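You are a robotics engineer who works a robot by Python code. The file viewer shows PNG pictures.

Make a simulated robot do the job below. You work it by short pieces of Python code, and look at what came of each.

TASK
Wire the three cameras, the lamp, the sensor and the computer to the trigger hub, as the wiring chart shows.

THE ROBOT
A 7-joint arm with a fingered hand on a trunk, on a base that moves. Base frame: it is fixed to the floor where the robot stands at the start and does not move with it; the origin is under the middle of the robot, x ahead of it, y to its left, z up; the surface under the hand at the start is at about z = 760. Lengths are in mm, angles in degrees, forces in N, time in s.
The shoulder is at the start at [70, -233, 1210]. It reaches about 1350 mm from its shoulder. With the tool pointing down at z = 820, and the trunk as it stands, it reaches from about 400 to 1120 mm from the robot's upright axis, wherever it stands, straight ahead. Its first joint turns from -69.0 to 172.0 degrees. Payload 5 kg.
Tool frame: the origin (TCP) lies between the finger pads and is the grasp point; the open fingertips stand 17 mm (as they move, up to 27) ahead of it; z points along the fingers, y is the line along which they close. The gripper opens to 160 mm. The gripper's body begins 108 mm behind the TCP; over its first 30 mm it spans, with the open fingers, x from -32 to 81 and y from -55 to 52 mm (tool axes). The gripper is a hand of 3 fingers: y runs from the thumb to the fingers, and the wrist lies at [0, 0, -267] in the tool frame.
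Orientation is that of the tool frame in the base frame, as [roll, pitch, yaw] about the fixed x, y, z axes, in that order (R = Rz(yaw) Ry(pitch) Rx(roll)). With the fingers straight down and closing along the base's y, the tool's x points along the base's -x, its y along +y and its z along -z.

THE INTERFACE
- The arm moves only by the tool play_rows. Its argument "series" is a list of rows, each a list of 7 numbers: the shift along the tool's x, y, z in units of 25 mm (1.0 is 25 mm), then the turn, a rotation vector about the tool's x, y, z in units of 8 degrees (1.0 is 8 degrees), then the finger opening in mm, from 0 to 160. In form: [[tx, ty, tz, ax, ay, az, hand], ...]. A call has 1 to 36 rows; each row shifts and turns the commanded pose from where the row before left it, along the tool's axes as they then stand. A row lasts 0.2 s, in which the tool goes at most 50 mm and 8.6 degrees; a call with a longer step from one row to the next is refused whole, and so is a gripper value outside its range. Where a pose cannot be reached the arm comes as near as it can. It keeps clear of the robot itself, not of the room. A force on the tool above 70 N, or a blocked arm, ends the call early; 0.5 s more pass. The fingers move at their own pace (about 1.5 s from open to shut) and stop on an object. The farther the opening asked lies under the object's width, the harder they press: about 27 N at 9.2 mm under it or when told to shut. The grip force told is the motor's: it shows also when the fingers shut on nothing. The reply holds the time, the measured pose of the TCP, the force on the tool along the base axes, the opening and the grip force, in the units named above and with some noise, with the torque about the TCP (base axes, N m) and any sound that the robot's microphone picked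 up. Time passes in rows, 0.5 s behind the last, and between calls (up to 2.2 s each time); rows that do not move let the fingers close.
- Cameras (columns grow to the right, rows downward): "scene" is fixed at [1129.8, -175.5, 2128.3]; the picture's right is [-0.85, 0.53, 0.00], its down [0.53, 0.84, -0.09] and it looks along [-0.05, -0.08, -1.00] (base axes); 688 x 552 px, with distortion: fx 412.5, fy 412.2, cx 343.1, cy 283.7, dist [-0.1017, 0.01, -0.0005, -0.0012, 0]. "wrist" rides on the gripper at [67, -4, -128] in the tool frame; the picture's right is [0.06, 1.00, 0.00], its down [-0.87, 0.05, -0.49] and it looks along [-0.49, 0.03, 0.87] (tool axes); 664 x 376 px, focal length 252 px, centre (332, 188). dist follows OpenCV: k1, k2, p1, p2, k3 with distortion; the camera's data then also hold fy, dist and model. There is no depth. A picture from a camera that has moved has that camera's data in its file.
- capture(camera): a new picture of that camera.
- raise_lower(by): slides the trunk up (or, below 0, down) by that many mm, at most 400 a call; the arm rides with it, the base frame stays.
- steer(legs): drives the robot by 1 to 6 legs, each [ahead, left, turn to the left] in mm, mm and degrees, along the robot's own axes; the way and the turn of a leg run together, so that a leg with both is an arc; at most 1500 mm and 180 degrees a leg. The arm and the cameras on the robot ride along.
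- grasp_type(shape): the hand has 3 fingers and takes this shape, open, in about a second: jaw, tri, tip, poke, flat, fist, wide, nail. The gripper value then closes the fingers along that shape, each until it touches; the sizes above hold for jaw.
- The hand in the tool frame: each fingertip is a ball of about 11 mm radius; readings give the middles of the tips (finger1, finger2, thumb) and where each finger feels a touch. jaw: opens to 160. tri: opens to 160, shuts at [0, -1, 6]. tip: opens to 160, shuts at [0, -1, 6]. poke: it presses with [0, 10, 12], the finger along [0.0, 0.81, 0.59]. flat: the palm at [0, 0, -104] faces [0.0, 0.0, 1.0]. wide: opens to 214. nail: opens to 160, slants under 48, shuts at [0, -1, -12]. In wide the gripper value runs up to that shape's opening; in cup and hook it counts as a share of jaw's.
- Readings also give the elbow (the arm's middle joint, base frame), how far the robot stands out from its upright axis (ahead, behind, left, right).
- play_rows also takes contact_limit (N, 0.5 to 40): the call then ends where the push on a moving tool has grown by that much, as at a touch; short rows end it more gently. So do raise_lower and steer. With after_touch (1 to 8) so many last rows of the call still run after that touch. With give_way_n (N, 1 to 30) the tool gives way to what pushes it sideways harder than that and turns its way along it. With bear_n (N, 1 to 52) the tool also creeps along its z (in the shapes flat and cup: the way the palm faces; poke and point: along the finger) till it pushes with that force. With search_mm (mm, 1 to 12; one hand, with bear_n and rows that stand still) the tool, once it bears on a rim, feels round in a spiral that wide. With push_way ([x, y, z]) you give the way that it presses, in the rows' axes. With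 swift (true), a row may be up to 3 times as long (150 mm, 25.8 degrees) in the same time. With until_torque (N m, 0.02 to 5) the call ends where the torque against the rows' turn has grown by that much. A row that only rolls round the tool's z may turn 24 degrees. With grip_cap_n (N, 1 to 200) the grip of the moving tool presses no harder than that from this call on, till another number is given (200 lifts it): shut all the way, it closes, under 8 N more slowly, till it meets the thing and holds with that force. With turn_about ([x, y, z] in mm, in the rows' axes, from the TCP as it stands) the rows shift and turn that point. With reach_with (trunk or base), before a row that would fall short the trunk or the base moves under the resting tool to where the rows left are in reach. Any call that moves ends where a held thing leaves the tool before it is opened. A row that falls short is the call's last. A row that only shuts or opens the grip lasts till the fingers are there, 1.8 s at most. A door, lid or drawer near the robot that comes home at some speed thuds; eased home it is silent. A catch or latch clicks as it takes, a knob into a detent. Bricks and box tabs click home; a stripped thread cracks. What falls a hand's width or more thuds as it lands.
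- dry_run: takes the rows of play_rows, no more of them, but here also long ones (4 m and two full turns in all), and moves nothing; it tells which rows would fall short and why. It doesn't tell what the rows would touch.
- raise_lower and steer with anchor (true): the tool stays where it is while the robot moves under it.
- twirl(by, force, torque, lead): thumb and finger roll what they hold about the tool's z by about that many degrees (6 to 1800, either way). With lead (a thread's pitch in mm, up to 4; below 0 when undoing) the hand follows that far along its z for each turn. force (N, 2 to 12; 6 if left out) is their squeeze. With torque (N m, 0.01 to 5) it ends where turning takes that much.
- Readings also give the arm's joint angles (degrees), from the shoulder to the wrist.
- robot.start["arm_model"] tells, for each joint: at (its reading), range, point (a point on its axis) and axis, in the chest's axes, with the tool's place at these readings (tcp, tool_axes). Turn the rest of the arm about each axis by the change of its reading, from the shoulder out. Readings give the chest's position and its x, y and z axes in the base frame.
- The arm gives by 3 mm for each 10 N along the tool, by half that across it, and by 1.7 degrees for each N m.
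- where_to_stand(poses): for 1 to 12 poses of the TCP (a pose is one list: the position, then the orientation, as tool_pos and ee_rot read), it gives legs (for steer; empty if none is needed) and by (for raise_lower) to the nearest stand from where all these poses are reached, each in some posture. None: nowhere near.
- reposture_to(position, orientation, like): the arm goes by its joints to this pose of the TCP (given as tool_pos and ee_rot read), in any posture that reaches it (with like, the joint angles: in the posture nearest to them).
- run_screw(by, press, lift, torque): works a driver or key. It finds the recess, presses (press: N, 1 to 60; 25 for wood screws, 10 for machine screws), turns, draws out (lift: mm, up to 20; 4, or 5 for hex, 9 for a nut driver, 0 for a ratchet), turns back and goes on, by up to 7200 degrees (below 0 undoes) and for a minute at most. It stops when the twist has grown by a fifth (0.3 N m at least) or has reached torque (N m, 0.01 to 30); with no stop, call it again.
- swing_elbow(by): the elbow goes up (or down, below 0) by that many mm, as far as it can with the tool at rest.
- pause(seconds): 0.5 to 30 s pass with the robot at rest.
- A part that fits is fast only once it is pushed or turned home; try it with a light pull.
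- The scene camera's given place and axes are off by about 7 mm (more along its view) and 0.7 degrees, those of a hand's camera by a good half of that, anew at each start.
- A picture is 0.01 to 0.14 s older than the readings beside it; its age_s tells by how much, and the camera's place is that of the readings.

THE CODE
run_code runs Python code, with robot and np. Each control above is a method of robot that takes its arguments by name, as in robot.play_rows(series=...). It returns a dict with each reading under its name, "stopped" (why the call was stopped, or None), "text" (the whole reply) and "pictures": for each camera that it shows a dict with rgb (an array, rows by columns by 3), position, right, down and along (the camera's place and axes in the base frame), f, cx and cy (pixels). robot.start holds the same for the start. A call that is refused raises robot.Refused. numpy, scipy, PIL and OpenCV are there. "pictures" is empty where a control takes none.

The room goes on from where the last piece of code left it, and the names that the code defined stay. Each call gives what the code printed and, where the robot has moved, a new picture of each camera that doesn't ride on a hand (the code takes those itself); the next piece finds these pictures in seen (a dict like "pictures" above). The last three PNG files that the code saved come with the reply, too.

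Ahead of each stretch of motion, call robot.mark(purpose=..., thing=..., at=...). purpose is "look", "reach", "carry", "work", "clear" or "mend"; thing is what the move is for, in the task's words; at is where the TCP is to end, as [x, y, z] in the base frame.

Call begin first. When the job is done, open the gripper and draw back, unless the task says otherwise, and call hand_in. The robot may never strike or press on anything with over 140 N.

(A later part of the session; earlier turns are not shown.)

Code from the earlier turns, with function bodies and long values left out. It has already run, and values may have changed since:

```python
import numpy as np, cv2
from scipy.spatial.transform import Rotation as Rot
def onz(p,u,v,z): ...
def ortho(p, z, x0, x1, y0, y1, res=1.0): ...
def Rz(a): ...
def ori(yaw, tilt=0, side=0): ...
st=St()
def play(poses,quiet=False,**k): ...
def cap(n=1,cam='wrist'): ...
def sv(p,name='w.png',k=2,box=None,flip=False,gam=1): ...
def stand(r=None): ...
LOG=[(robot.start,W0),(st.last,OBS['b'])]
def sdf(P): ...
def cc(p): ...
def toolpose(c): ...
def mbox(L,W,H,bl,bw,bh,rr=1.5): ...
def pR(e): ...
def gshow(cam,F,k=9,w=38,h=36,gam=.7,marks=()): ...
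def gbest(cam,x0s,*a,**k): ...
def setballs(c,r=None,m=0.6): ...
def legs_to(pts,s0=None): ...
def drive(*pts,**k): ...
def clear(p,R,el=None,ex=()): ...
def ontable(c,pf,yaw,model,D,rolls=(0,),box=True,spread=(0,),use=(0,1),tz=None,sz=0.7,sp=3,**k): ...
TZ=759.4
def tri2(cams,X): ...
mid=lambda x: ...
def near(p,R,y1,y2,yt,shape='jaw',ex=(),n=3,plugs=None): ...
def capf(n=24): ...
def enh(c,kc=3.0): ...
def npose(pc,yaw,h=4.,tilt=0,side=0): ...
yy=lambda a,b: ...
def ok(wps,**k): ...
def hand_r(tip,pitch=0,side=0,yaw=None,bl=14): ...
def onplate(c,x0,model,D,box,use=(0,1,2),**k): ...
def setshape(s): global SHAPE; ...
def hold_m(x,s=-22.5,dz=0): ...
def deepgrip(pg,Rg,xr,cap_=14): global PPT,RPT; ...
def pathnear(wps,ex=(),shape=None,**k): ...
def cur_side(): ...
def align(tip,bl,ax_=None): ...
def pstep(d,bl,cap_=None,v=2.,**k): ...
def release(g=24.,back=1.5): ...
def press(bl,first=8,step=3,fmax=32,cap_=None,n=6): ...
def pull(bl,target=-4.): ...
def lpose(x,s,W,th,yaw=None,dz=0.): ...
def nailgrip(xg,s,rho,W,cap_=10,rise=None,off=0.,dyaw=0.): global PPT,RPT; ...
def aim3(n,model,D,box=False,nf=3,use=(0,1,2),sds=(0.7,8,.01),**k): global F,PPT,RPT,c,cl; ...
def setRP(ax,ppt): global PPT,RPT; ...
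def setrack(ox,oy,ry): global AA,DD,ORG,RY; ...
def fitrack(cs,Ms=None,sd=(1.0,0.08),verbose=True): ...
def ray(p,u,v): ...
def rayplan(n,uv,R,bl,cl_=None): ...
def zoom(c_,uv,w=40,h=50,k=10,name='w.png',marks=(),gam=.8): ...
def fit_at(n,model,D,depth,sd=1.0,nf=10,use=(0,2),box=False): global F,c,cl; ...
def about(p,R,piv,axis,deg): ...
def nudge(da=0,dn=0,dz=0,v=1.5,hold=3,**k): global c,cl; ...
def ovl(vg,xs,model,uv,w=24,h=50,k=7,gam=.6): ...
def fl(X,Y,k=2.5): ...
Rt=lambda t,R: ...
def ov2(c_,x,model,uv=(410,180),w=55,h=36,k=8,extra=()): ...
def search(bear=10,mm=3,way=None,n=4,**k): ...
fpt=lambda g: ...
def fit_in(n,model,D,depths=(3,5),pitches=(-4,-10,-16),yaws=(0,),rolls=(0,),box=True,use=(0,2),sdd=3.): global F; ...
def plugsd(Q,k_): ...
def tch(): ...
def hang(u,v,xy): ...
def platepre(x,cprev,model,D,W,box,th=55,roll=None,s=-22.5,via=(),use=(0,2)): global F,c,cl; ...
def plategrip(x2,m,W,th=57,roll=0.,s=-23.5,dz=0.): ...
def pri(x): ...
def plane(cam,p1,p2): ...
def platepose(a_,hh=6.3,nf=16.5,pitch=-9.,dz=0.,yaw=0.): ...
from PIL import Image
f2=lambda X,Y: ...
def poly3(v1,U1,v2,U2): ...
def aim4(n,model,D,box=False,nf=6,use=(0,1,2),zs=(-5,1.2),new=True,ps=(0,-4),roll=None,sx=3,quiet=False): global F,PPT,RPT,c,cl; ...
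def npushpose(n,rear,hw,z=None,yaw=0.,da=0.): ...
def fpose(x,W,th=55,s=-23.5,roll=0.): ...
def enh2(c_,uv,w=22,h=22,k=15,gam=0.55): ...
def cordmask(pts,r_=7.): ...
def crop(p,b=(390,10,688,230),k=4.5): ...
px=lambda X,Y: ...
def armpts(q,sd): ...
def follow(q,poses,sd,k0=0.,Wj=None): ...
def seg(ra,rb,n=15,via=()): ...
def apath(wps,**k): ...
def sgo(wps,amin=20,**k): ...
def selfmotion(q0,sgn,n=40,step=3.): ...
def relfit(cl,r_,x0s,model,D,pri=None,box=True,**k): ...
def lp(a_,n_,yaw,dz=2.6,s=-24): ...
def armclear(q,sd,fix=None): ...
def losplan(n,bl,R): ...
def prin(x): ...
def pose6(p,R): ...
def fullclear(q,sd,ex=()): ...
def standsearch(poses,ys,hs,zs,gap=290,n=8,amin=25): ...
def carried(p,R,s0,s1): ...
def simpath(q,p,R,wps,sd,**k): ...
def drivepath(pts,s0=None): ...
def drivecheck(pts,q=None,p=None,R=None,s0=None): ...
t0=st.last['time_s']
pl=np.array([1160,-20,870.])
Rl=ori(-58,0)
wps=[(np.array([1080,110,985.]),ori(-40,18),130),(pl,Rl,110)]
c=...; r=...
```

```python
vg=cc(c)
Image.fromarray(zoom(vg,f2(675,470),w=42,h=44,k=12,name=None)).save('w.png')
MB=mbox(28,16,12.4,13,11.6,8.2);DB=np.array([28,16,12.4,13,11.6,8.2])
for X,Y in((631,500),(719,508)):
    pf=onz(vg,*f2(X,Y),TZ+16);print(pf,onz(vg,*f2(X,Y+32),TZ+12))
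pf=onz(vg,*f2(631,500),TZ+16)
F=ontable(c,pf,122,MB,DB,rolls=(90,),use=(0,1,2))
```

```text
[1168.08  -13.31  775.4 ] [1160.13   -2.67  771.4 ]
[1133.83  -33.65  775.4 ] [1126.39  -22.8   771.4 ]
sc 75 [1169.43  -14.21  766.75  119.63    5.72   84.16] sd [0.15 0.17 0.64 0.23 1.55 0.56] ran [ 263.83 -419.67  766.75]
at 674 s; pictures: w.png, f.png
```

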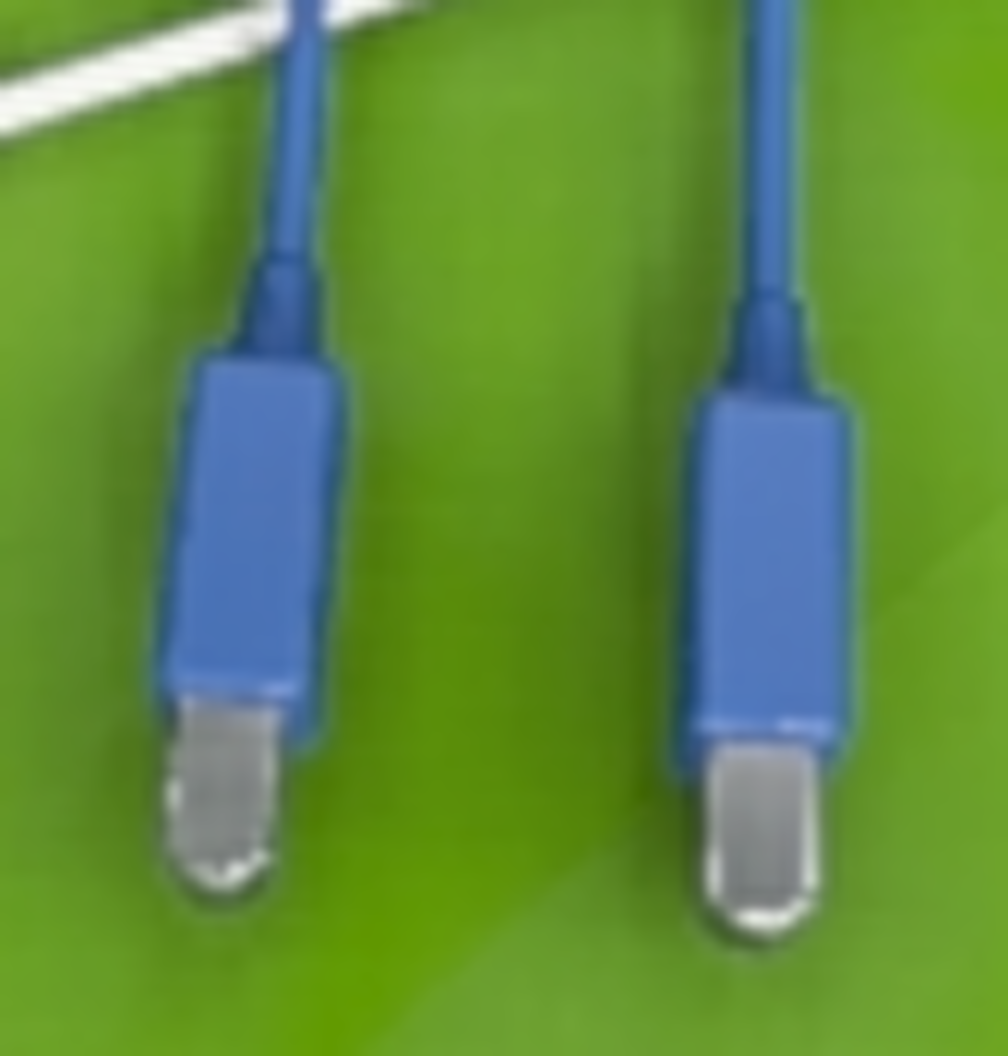

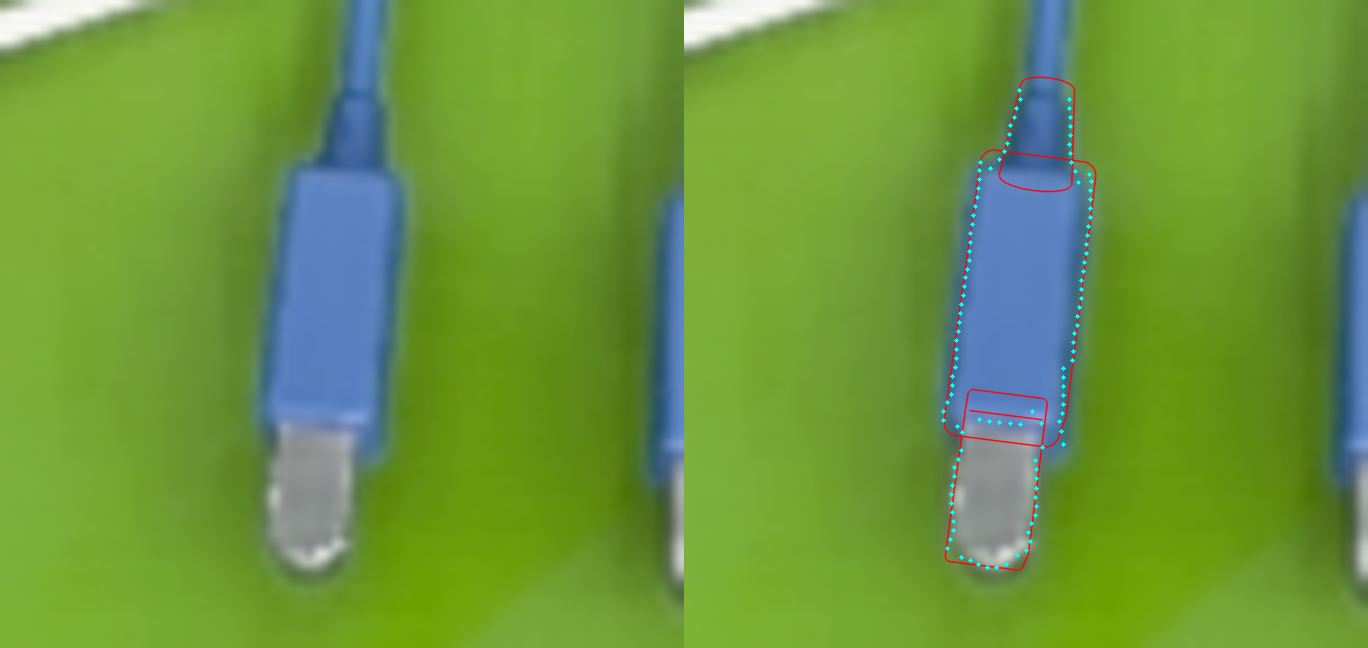

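```python
xg=F['x'].copy();xg[4]=0;xg[3]=119.6
pc_=xg[:3]+Rz(xg[3])@[-22.5,-0.8,0];pg,Rg=npose(pc_,xg[3]-180,h=-0.8)
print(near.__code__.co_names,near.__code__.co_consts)
c0=c
wps=[(pg+[0,0,60],Rg,40),(pg+[0,0,26],Rg,23)]
r=sgo(wps,v=25,blend=15,acc=8,hold=2)
c=capf(12);LOG.append((st.last,c));sv(c,'w.png',2,flip=True);print(r['fingertips'])
MB=mbox(28,16.4,13.4,13.5,11.8,8.5);DB=np.array([28,16.4,13.4,13.5,11.8,8.5])
F=ontable(c,xg[:3],xg[3],MB,DB,rolls=(90,),use=(0,2))
```

```text
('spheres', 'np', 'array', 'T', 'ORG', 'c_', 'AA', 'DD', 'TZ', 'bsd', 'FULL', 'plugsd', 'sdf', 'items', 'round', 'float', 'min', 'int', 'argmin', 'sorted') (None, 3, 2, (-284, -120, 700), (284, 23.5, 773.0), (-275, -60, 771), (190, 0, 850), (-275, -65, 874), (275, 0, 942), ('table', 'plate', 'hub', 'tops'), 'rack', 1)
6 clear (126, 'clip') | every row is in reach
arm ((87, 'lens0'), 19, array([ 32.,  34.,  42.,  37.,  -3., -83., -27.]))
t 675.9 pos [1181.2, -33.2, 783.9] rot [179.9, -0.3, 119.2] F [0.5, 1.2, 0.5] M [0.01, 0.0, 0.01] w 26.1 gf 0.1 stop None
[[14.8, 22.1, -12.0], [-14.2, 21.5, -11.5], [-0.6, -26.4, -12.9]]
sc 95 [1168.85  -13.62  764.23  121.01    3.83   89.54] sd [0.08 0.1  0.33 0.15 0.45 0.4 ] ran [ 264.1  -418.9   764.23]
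at 676 s; pictures: scene, w.png, f.png
```

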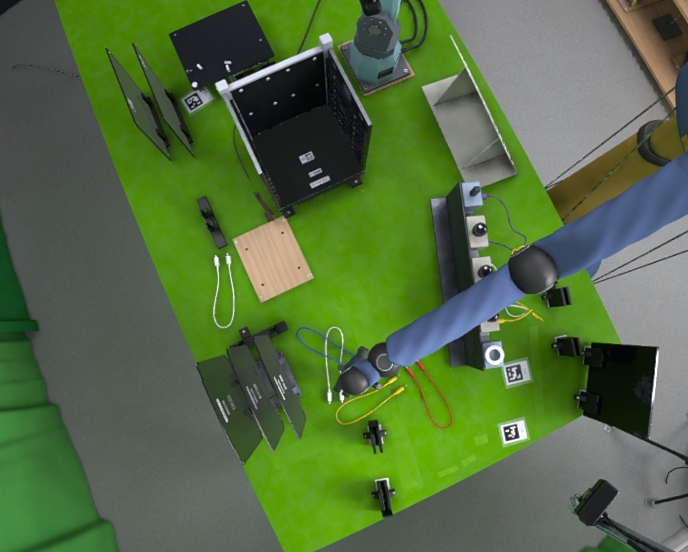

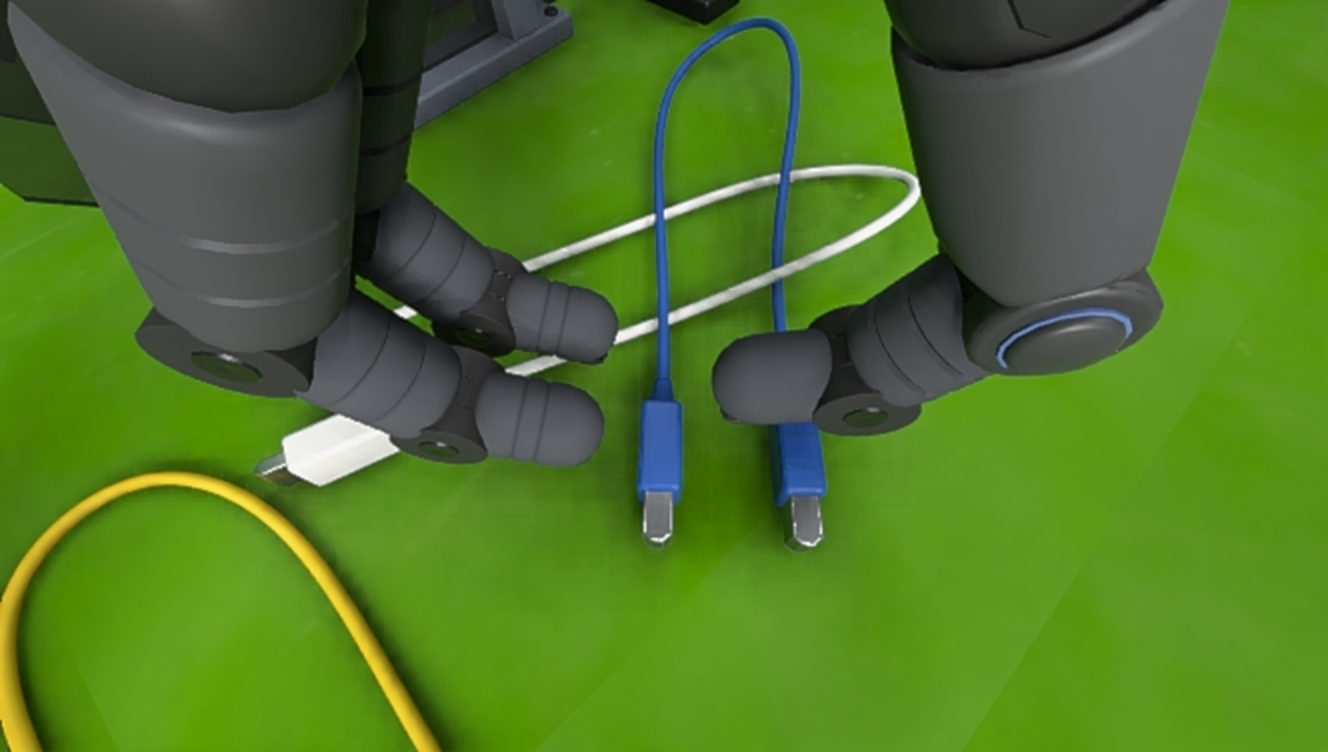

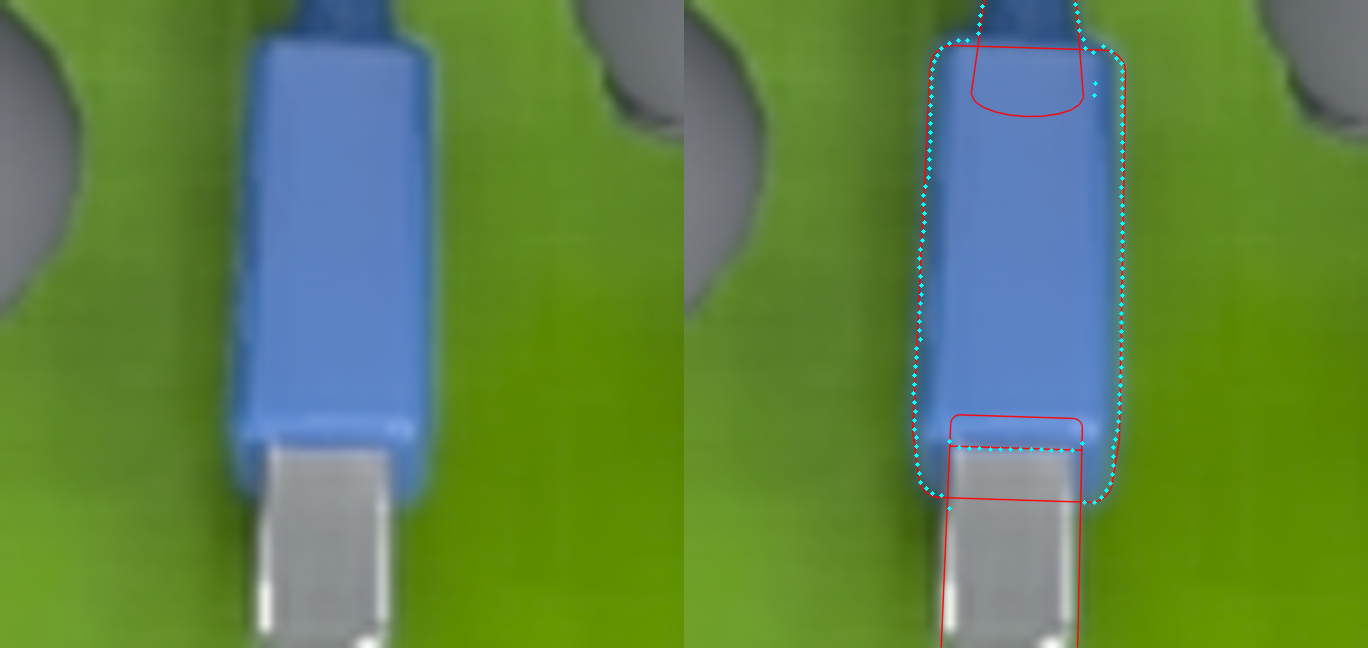

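```python
x1=F['x'].copy();vg=cc(c)
print(tri2([cc(c0),vg],[mid(xg),mid(x1)]),mid(x1))
F2=ontable(c,onz(vg,*f2(802,494),TZ+15),123,MB,DB,rolls=(90,),use=(0,2));x2=F2['x']
print('plug2 in plug1',Rz(-x1[3])@(x2[:3]-x1[:3]))
xg=x1.copy();xg[4]=0;xg[:2]=(x1[:3]+0.02*(vg['position']-x1[:3]))[:2]
Rg=ori(xg[3]-180,0)
P=lambda s,u,z:np.r_[(xg[:3]+Rz(xg[3])@[s,u,0])[:2],z]
wps=[(P(-13,-16,803),Rg,52),(P(-11,-17,801),Rg,52)]
r=sgo(wps,v=12,blend=6,acc=8,hold=2,quiet=True);print(r['fingertips'])
c=capf(4);sv(c,'w.png',2,flip=True)
```

```text
[1178.35  -28.68  756.14] [1176.05  -25.59  765.16]
sc 63 [1133.33  -35.51  764.5   121.26    0.46   90.72] sd [0.07 0.19 0.48 0.33 0.53 0.4 ] ran [ 228.67 -396.86  764.5 ]
plug2 in plug1 [-0.46 41.73  0.27]
4 clear (114, 'clip') | every row is in reach
arm ((104, 'lens124'), 31, array([ 33.,  34.,  40.,  38.,  -3., -84., -27.]))
[[15.5, 35.7, -9.0], [-15.4, 36.0, -8.8], [0.0, -37.6, -9.5]]
at 677 s; pictures: scene, f.png, w.png
```

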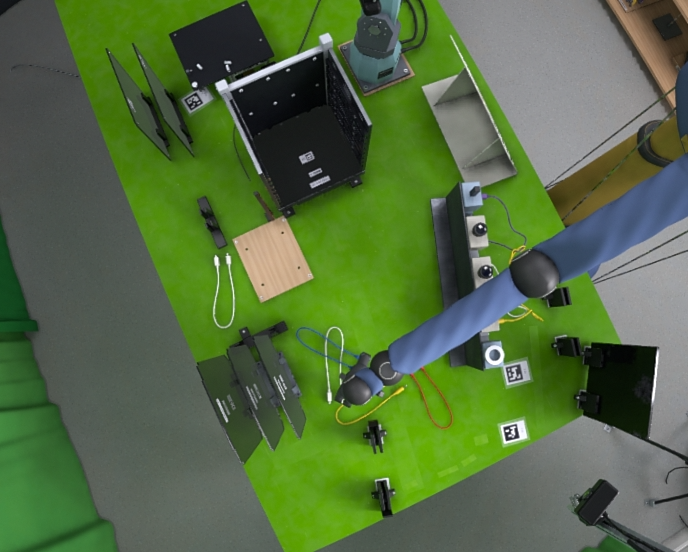

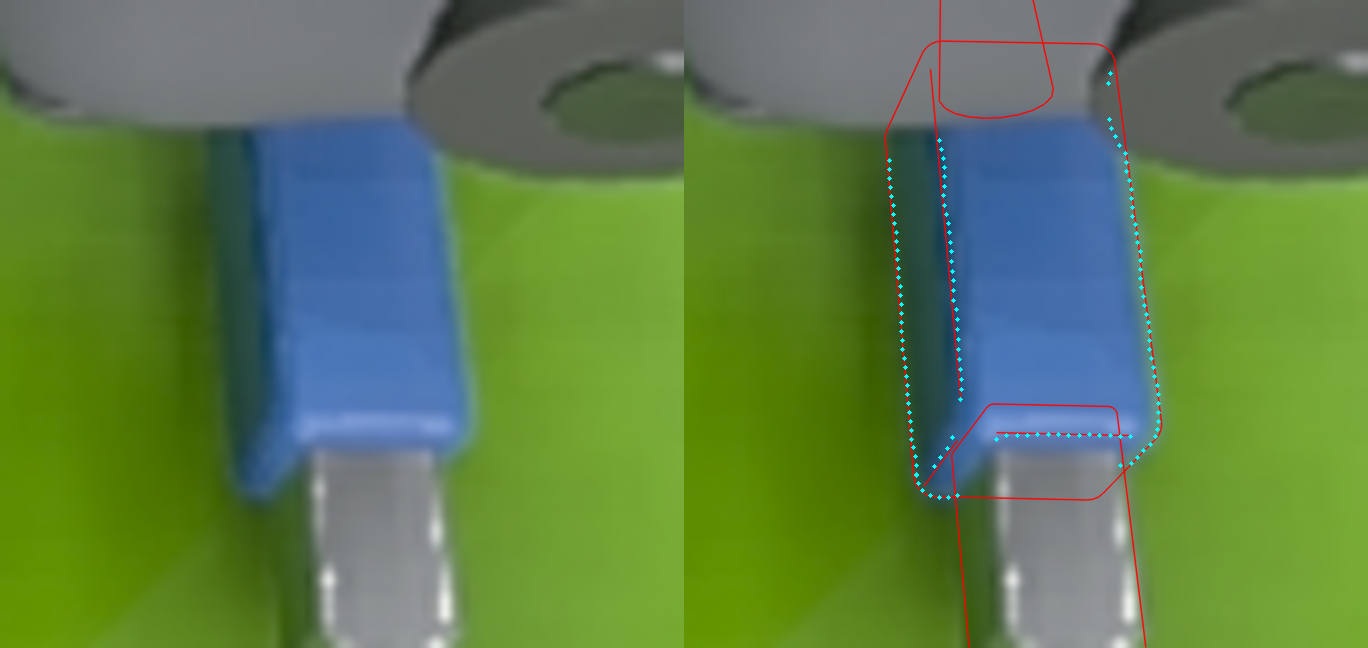

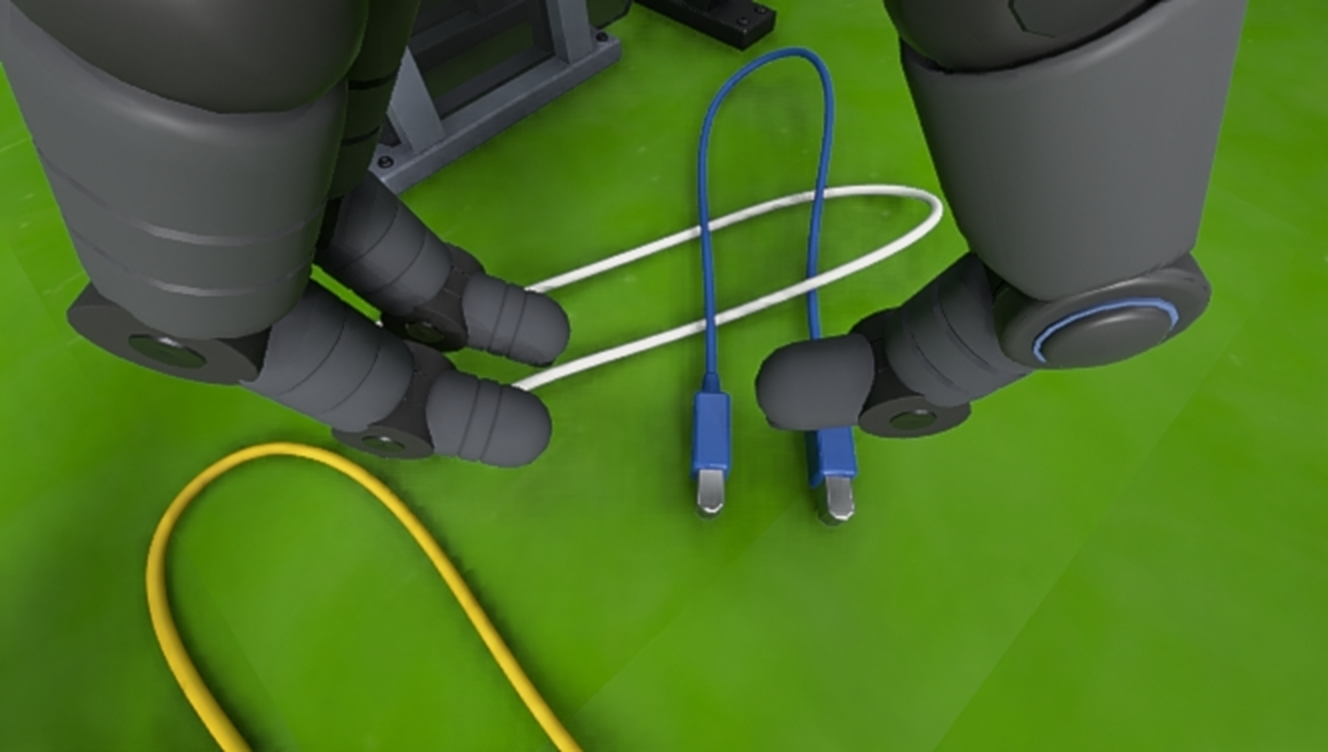

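```python
Rg=ori(xg[3]-180+30,0);zg=TZ+11.4-12
wps=[(P(-23,-3,786),Rg,35),(P(-23,-3,zg+4),Rg,34)]
r=sgo(wps,v=10,w=6,blend=6,acc=5,hold=2,quiet=True,contact_limit=4);print(r['tool_pos'],r['wrist_force'],r['fingertips'],r.get('touch'))
c=capf(4);sv(c,'w.png',2,flip=True)
```

```text
9 clear (117, 'clip') | every row is in reach
arm ((109, 'lens124'), 28, array([ 33.,  37.,  39.,  30., -17., -78., -44.]))
[1181.7, -31.2, 763.1] [0.4, 0.0, -0.8] [[15.6, 27.6, -12.6], [-14.9, 28.6, -11.6], [-0.9, -30.0, -13.2]] None
at 681 s; pictures: scene, w.png
```

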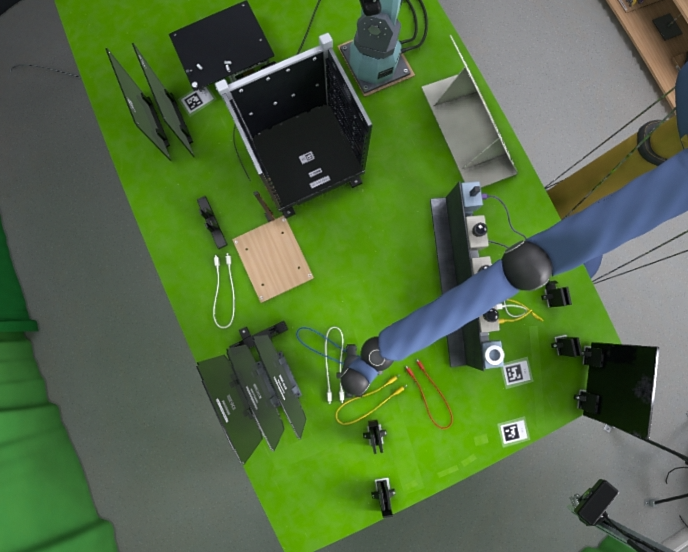

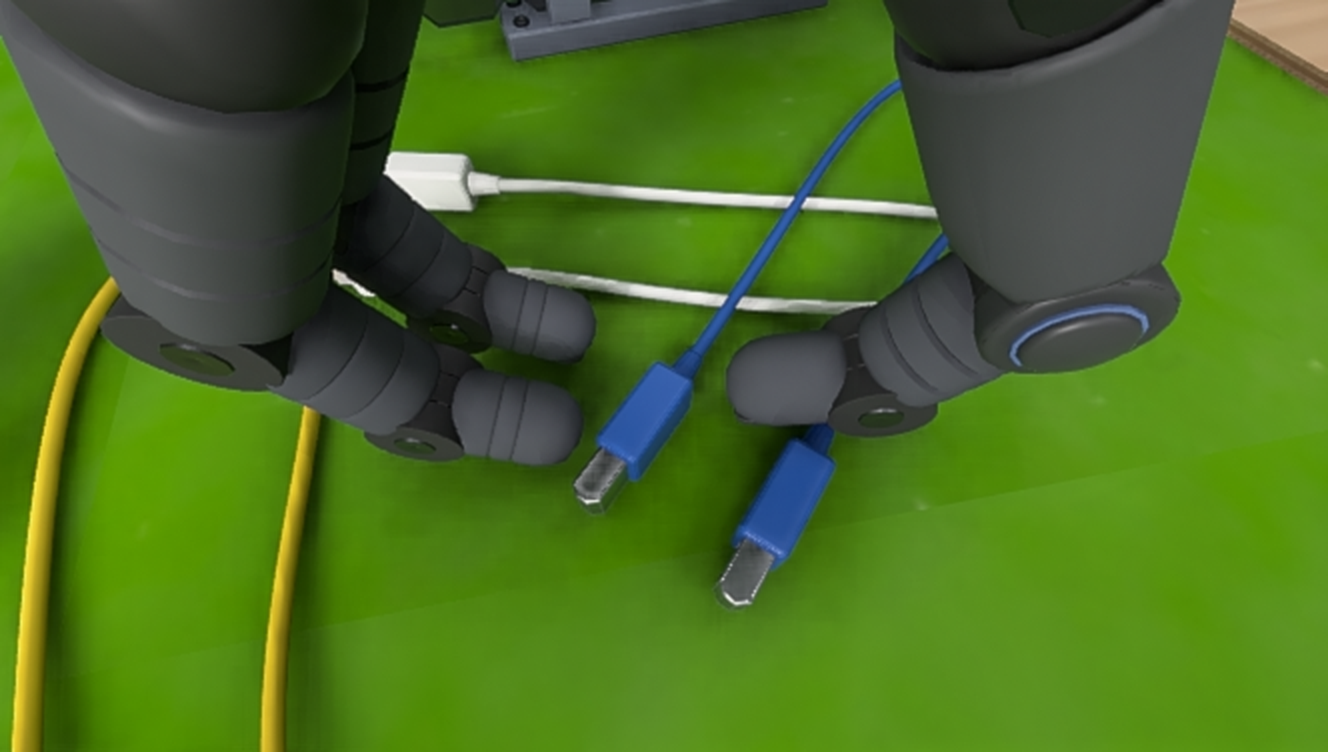

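```python
p=st.p+st.R@[2.5,0,0]+[0,0,-1.5]
r=play([(p,st.R,34),(p,st.R,0.),(p,st.R,0.),(p,st.R,0.),(p,st.R,0.)],grip_cap_n=10);print(r['fingertips'],r.get('touch'))
c=capf(6);sv(c,'w.png',2,flip=True)
```

```text
t 682.4 pos [1181.0, -29.4, 762.1] rot [-179.9, 0.1, 151.0] F [0.6, -0.2, 0.5] M [0.02, 0.01, 0.0] w 6.3 gf 10.3 stop None
[[14.5, 11.4, -11.9], [-14.9, 10.6, -12.4], [-0.1, -17.5, -13.2]] [[15.2, 3.2, -11.8], [-13.6, 2.8, -7.9], [0.7, -8.5, -13.1]]
at 682 s; pictures: scene, w.png
```

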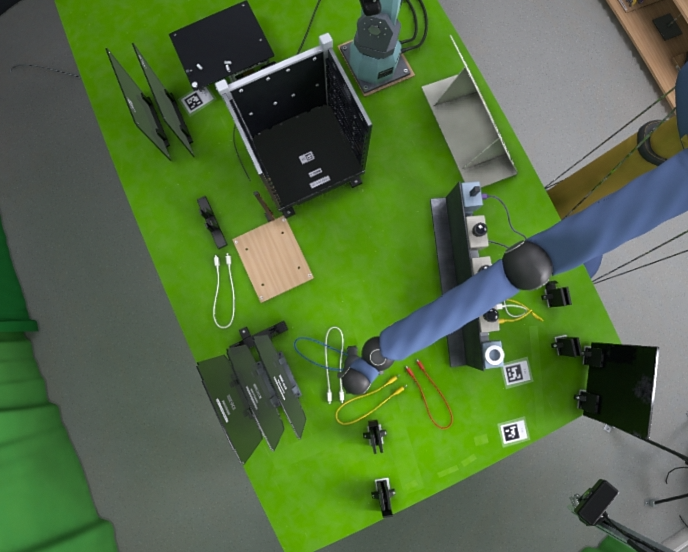

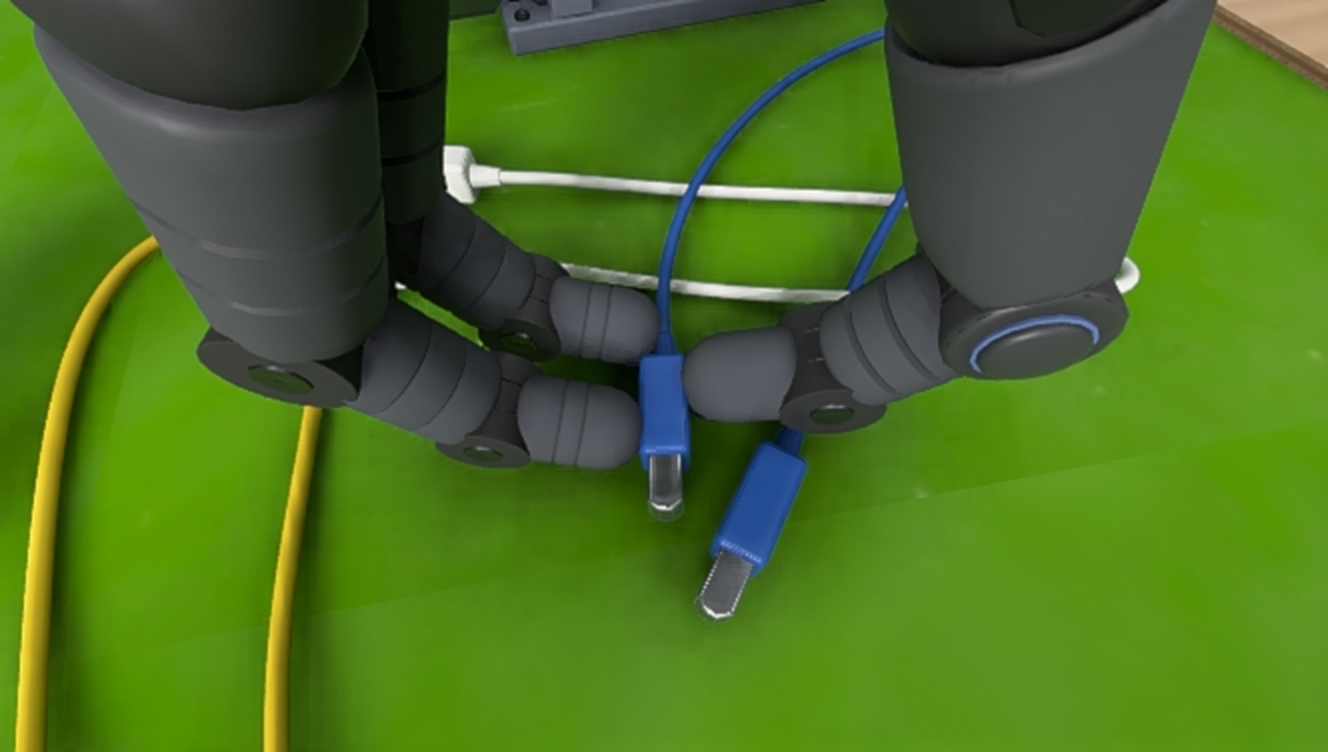

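```python
robot.mark(purpose='carry',thing='blue lead',at=[1170,-20,1225])
wps=[(st.p+[0,0,30],None,0),(np.array([1195,-50,950.]),ori(-75,0,20),0),(np.array([1185,-45,1130.]),ori(-105,0,35),0),(np.array([1170,-20,1225.]),ori(-110,0,40),0)]
print(ok(wps,v=25),apath(wps,v=25))
r=sgo(wps,v=25,acc=6,blend=40,hold=3);print(r['fingertips'],r.get('touch'),r.get('heard'))
c=capf(6);sv(c,'w.png',2,flip=True)
SC=cap(6,'scene');Image.fromarray(ortho(SC,764,940,1440,-300,340,0.6)).save('o.png')
```

```text
21 clear (129, 'clip') | every row is in reach
True ((70, 'lens0'), 15, array([  16.,   42.,   25.,   96.,   21., -100.,   20.]))
23 clear (127, 'clip') | every row is in reach
arm ((70, 'lens0'), 15, array([  16.,   42.,   25.,   96.,   21., -100.,   20.]))
t 688.3 pos [1169.5, -19.3, 1226.3] rot [139.8, 0.0, 70.1] F [0.3, -0.9, -0.8] M [0.01, 0.02, 0.02] w 3.9 gf 9.3 stop None
[[14.8, 12.1, -11.3], [-14.9, 10.6, -12.4], [-0.2, -16.6, -13.7]] [[13.9, 4.0, -11.6], [-11.7, 2.2, -5.8], [1.8, -7.9, -9.7]] None
at 691 s; pictures: scene, w.png, o.png
```

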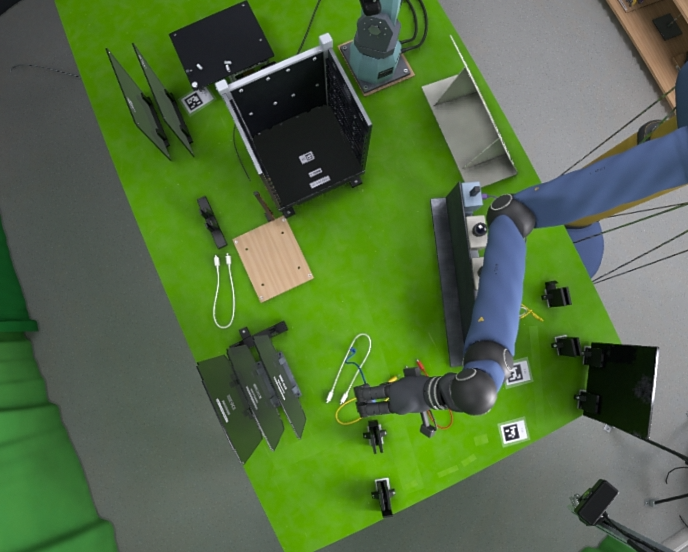

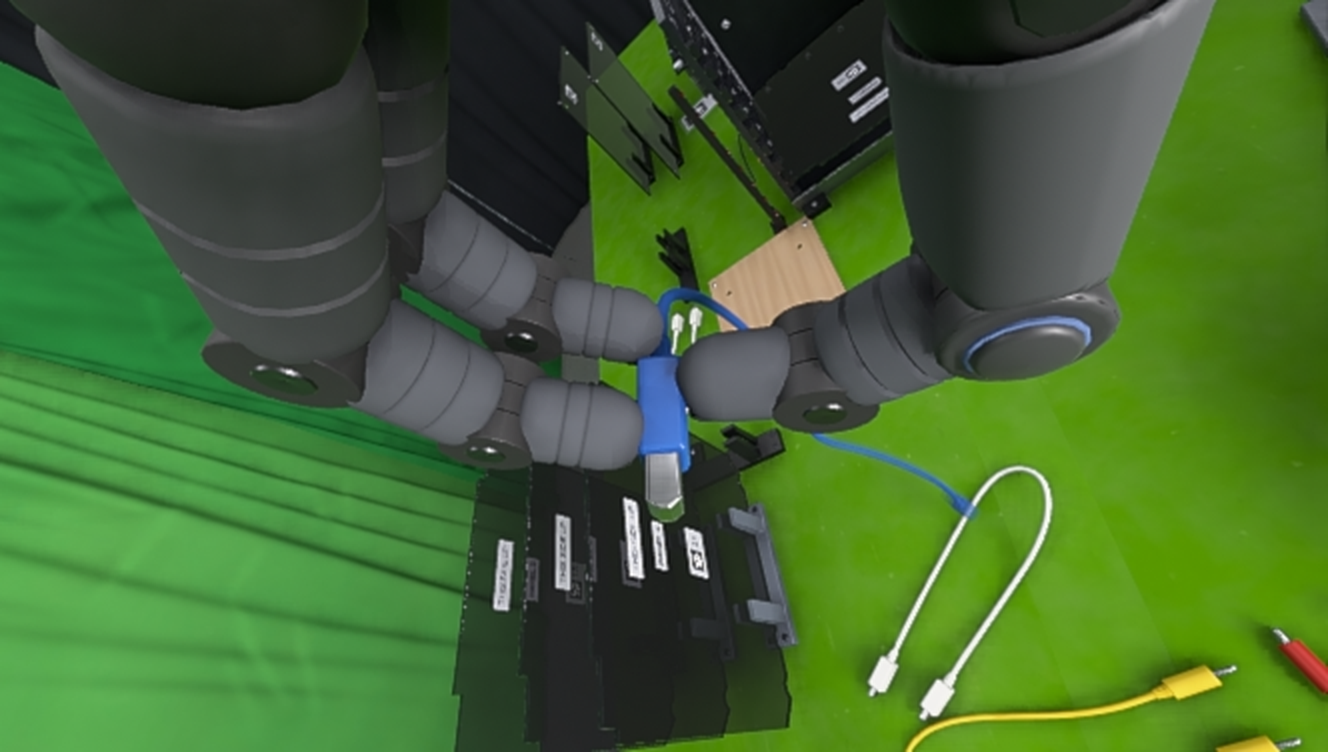

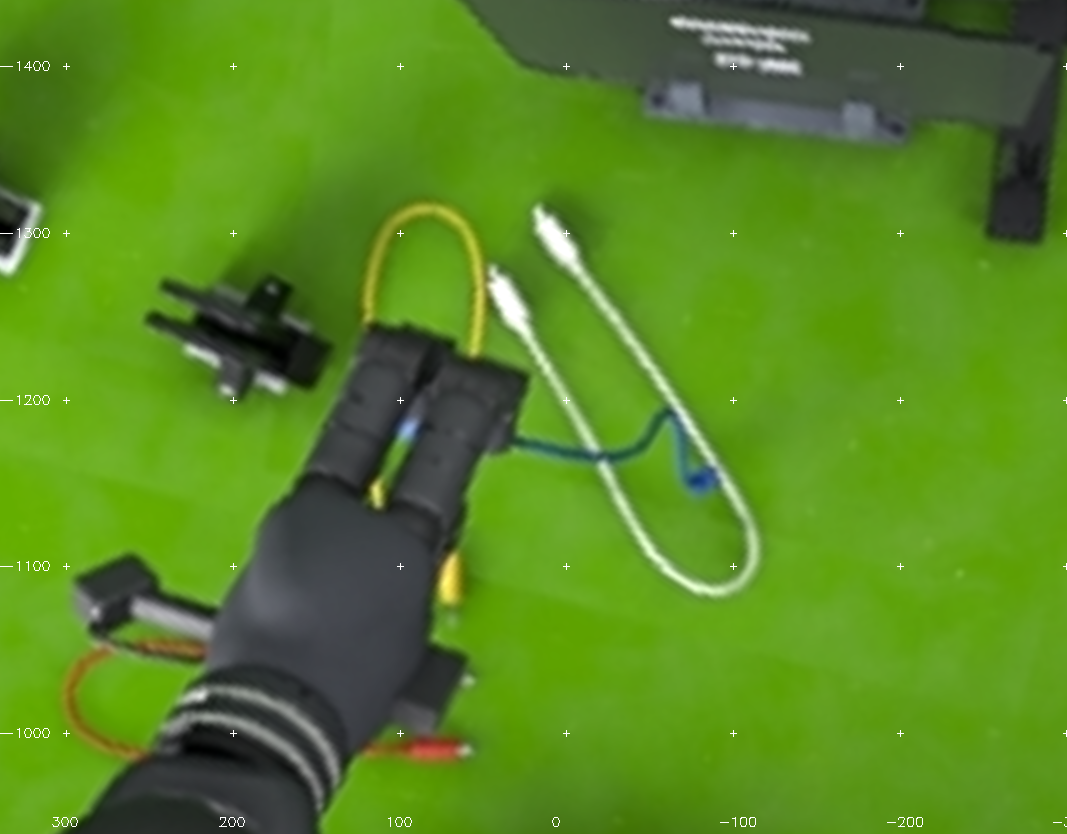

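```python
c=capf(12);vg=cc(c);pT,RT=toolpose(c);setballs(c)
Rp=RT@np.array([[1,0,0],[0,0,1],[0,-1,0.]]).T
Rp=RT@np.c_[[1,0,0],[0,0,1],[0,-1,0.]];e0=Rot.from_matrix(Rp).as_euler('ZYX',degrees=True)
t0=pT+RT@[23,-2.5,-4]
F=gbest(vg,[np.r_[t0+RT@[0,0,dz],e0+[0,0,dr]] for dz in(-2,0,3) for dr in(-20,-8,8,20)],MB,DB,lambda x:[0.],box=True,use=(0,2));x=F['x']
print(F['sc'],RT.T@(x[:3]-pT),(RT.T@pR(x[3:])).round(2),F['sd'])
print([(pR(x[3:]).T@(pT+RT@np.array(t)-x[:3])).round(1) for t in st.last['fingertips']])
Image.fromarray(gshow(vg,F,w=40,h=50,k=8)).save('f.png')
Image.fromarray(zoom(vg,f2(950,500),w=30,h=30,k=14,name=None)).save('w.png')
```

```text
57.32243371498532 [20.61 -2.81 -2.4 ] [[ 1.   -0.05 -0.07]
 [-0.08 -0.06 -1.  ]
 [ 0.04  1.   -0.06]] [0.3  0.37 0.44 0.37 0.39 0.5 ]
[array([ -7.3,  -9.5, -13.9]), array([-36.8,  -9.1, -10.1]), array([-20.2,  -9.4,  16. ])]
at 691 s; pictures: f.png, w.png
```

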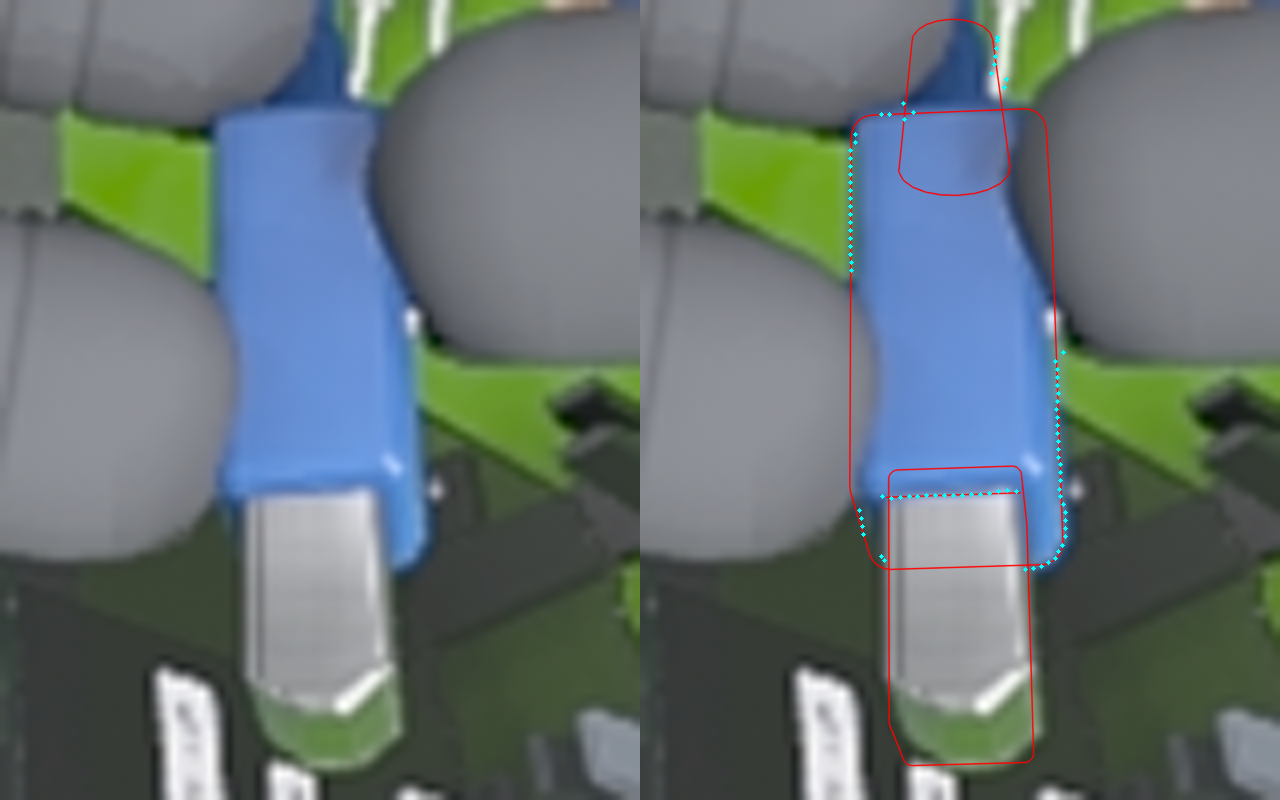

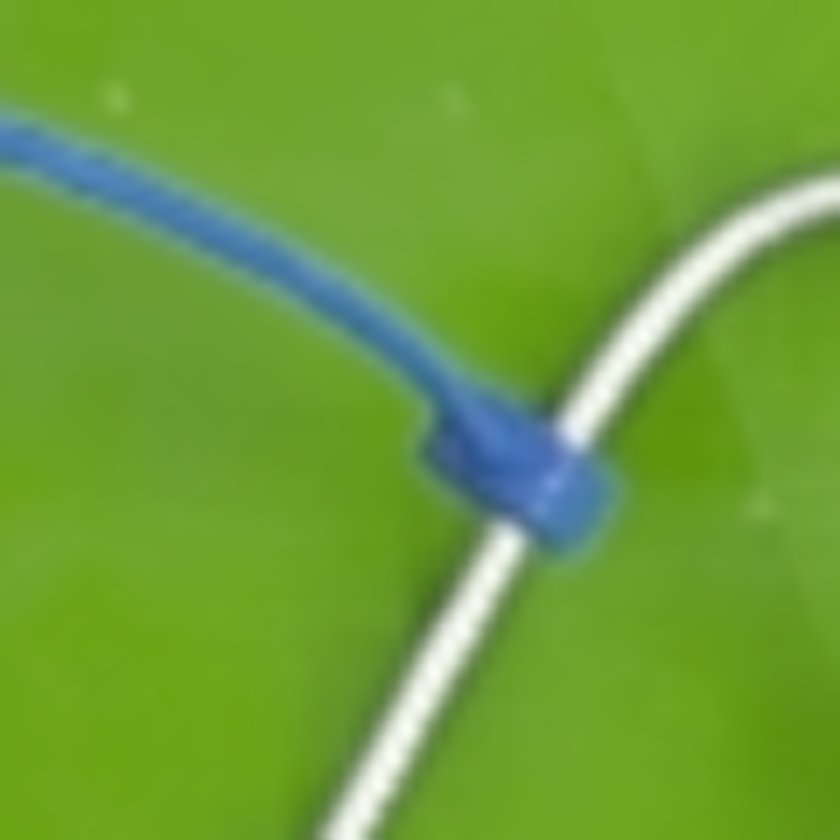

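```python
FS=(-340,315,8)
ph=np.array([1010,215,1560.]);Rh=ori(-72,0,68)
wps=[(np.array([1130,40,1420.]),ori(-92,0,55),0),(ph,Rh,0)]
print(ok(wps,v=30),apath(wps,v=30))
q=apath(wps,v=30)[2];P_=drivecheck([FS],q=q,p=ph,R=Rh)
print(min((min(d[0] for d in sdf(p_-[0,0,505]).values()),tuple(p_.round())) for p_ in P_))
```

```text
18 clear (349, 'plates') | every row is in reach
True ((102, 'lens-124'), 12, array([  38.,   30.,   18.,  124.,   17., -103.,   -6.]))
arm (159, 'lens0') hand (550, 'chart') table gap 38 end [-340.  315.    8. 1531.] [ 488. -261. 1560.]
(np.float64(63.62110986893206), (np.float64(488.0), np.float64(-261.0), np.float64(1560.0)))
at 691 s; pictures: scene
```

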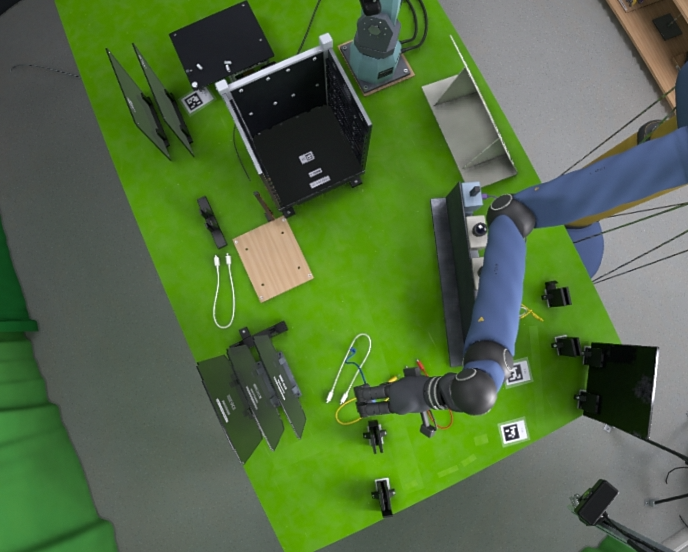

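```python
ph=np.array([1000,290,1555.]);Rh=ori(-70,0,72)
wps=[(np.array([1135,50,1410.]),ori(-92,0,58),0),(ph,Rh,0)]
robot.mark(purpose='carry',thing='blue lead',at=[535,-200,1555])
r=sgo(wps,v=30,acc=6);print(r['fingertips'],r.get('touch'))
if not r['stopped'] and r['finger_force']>5 and r['width']>2:
    drivecheck([FS]);r=drive(FS);print(r['fingertips'],r.get('touch'),r.get('heard'))
c=capf(4);sv(c,'w.png',2,flip=True)
```

```text
22 clear (344, 'plates') | every row is in reach
arm ((102, 'lens-124'), 15, array([ 37.,  31.,  10., 124.,  17., -96.,   2.]))
time_s: 696.5
tool_pos: [1002.4, 271.7, 1561.8]
ee_rot: [109.3, 0.2, 114.4]
wrist_force: [-0.9, -3.3, 4.0]
moment: [-0.29, 0.37, 0.23]
width: 3.6
finger_force: 10.2
shape: nail
fingertips: [[14.2, 12.9, -11.0], [-14.9, 10.6, -12.4], [-0.1, -16.3, -13.1]]
touch: [[14.1, 5.0, -11.8], [-12.2, 3.2, -5.1], [1.9, -7.4, -9.2]]
joint angles: [40.1, 20.6, 20.6, 124.0, 12.4, -97.4, -11.8]
elbow: [631.0, 120.7, 1154.0]
joints allow a turn about the tool's z of: [210.0, -200.0]
trunk travel left (down, up): [-922.0, 18.0]
robot x, y, heading: [13.9, 55.6, 51.7]
stands out: [805.0, 280.0, 280.0, 671.0]
chest position: [21.7, 52.7, 1531.5]
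chest axes: [[0.6181, 0.7861, -0.0028], [-0.7861, 0.6181, 0.0043], [0.0051, -0.0005, 1.0]]
stops so far: 1, the hardest at 76 N
stopped in row 22: the force on the tool passed its limit at 76 N (the readings are from after the stop); the commanded pose is now the measured one
[[14.2, 12.9, -11.0], [-14.9, 10.6, -12.4], [-0.1, -16.3, -13.1]] [[14.1, 5.0, -11.8], [-12.2, 3.2, -5.1], [1.9, -7.4, -9.2]]
at 697 s; hardest force stop 76 N; pictures: scene, w.png
```

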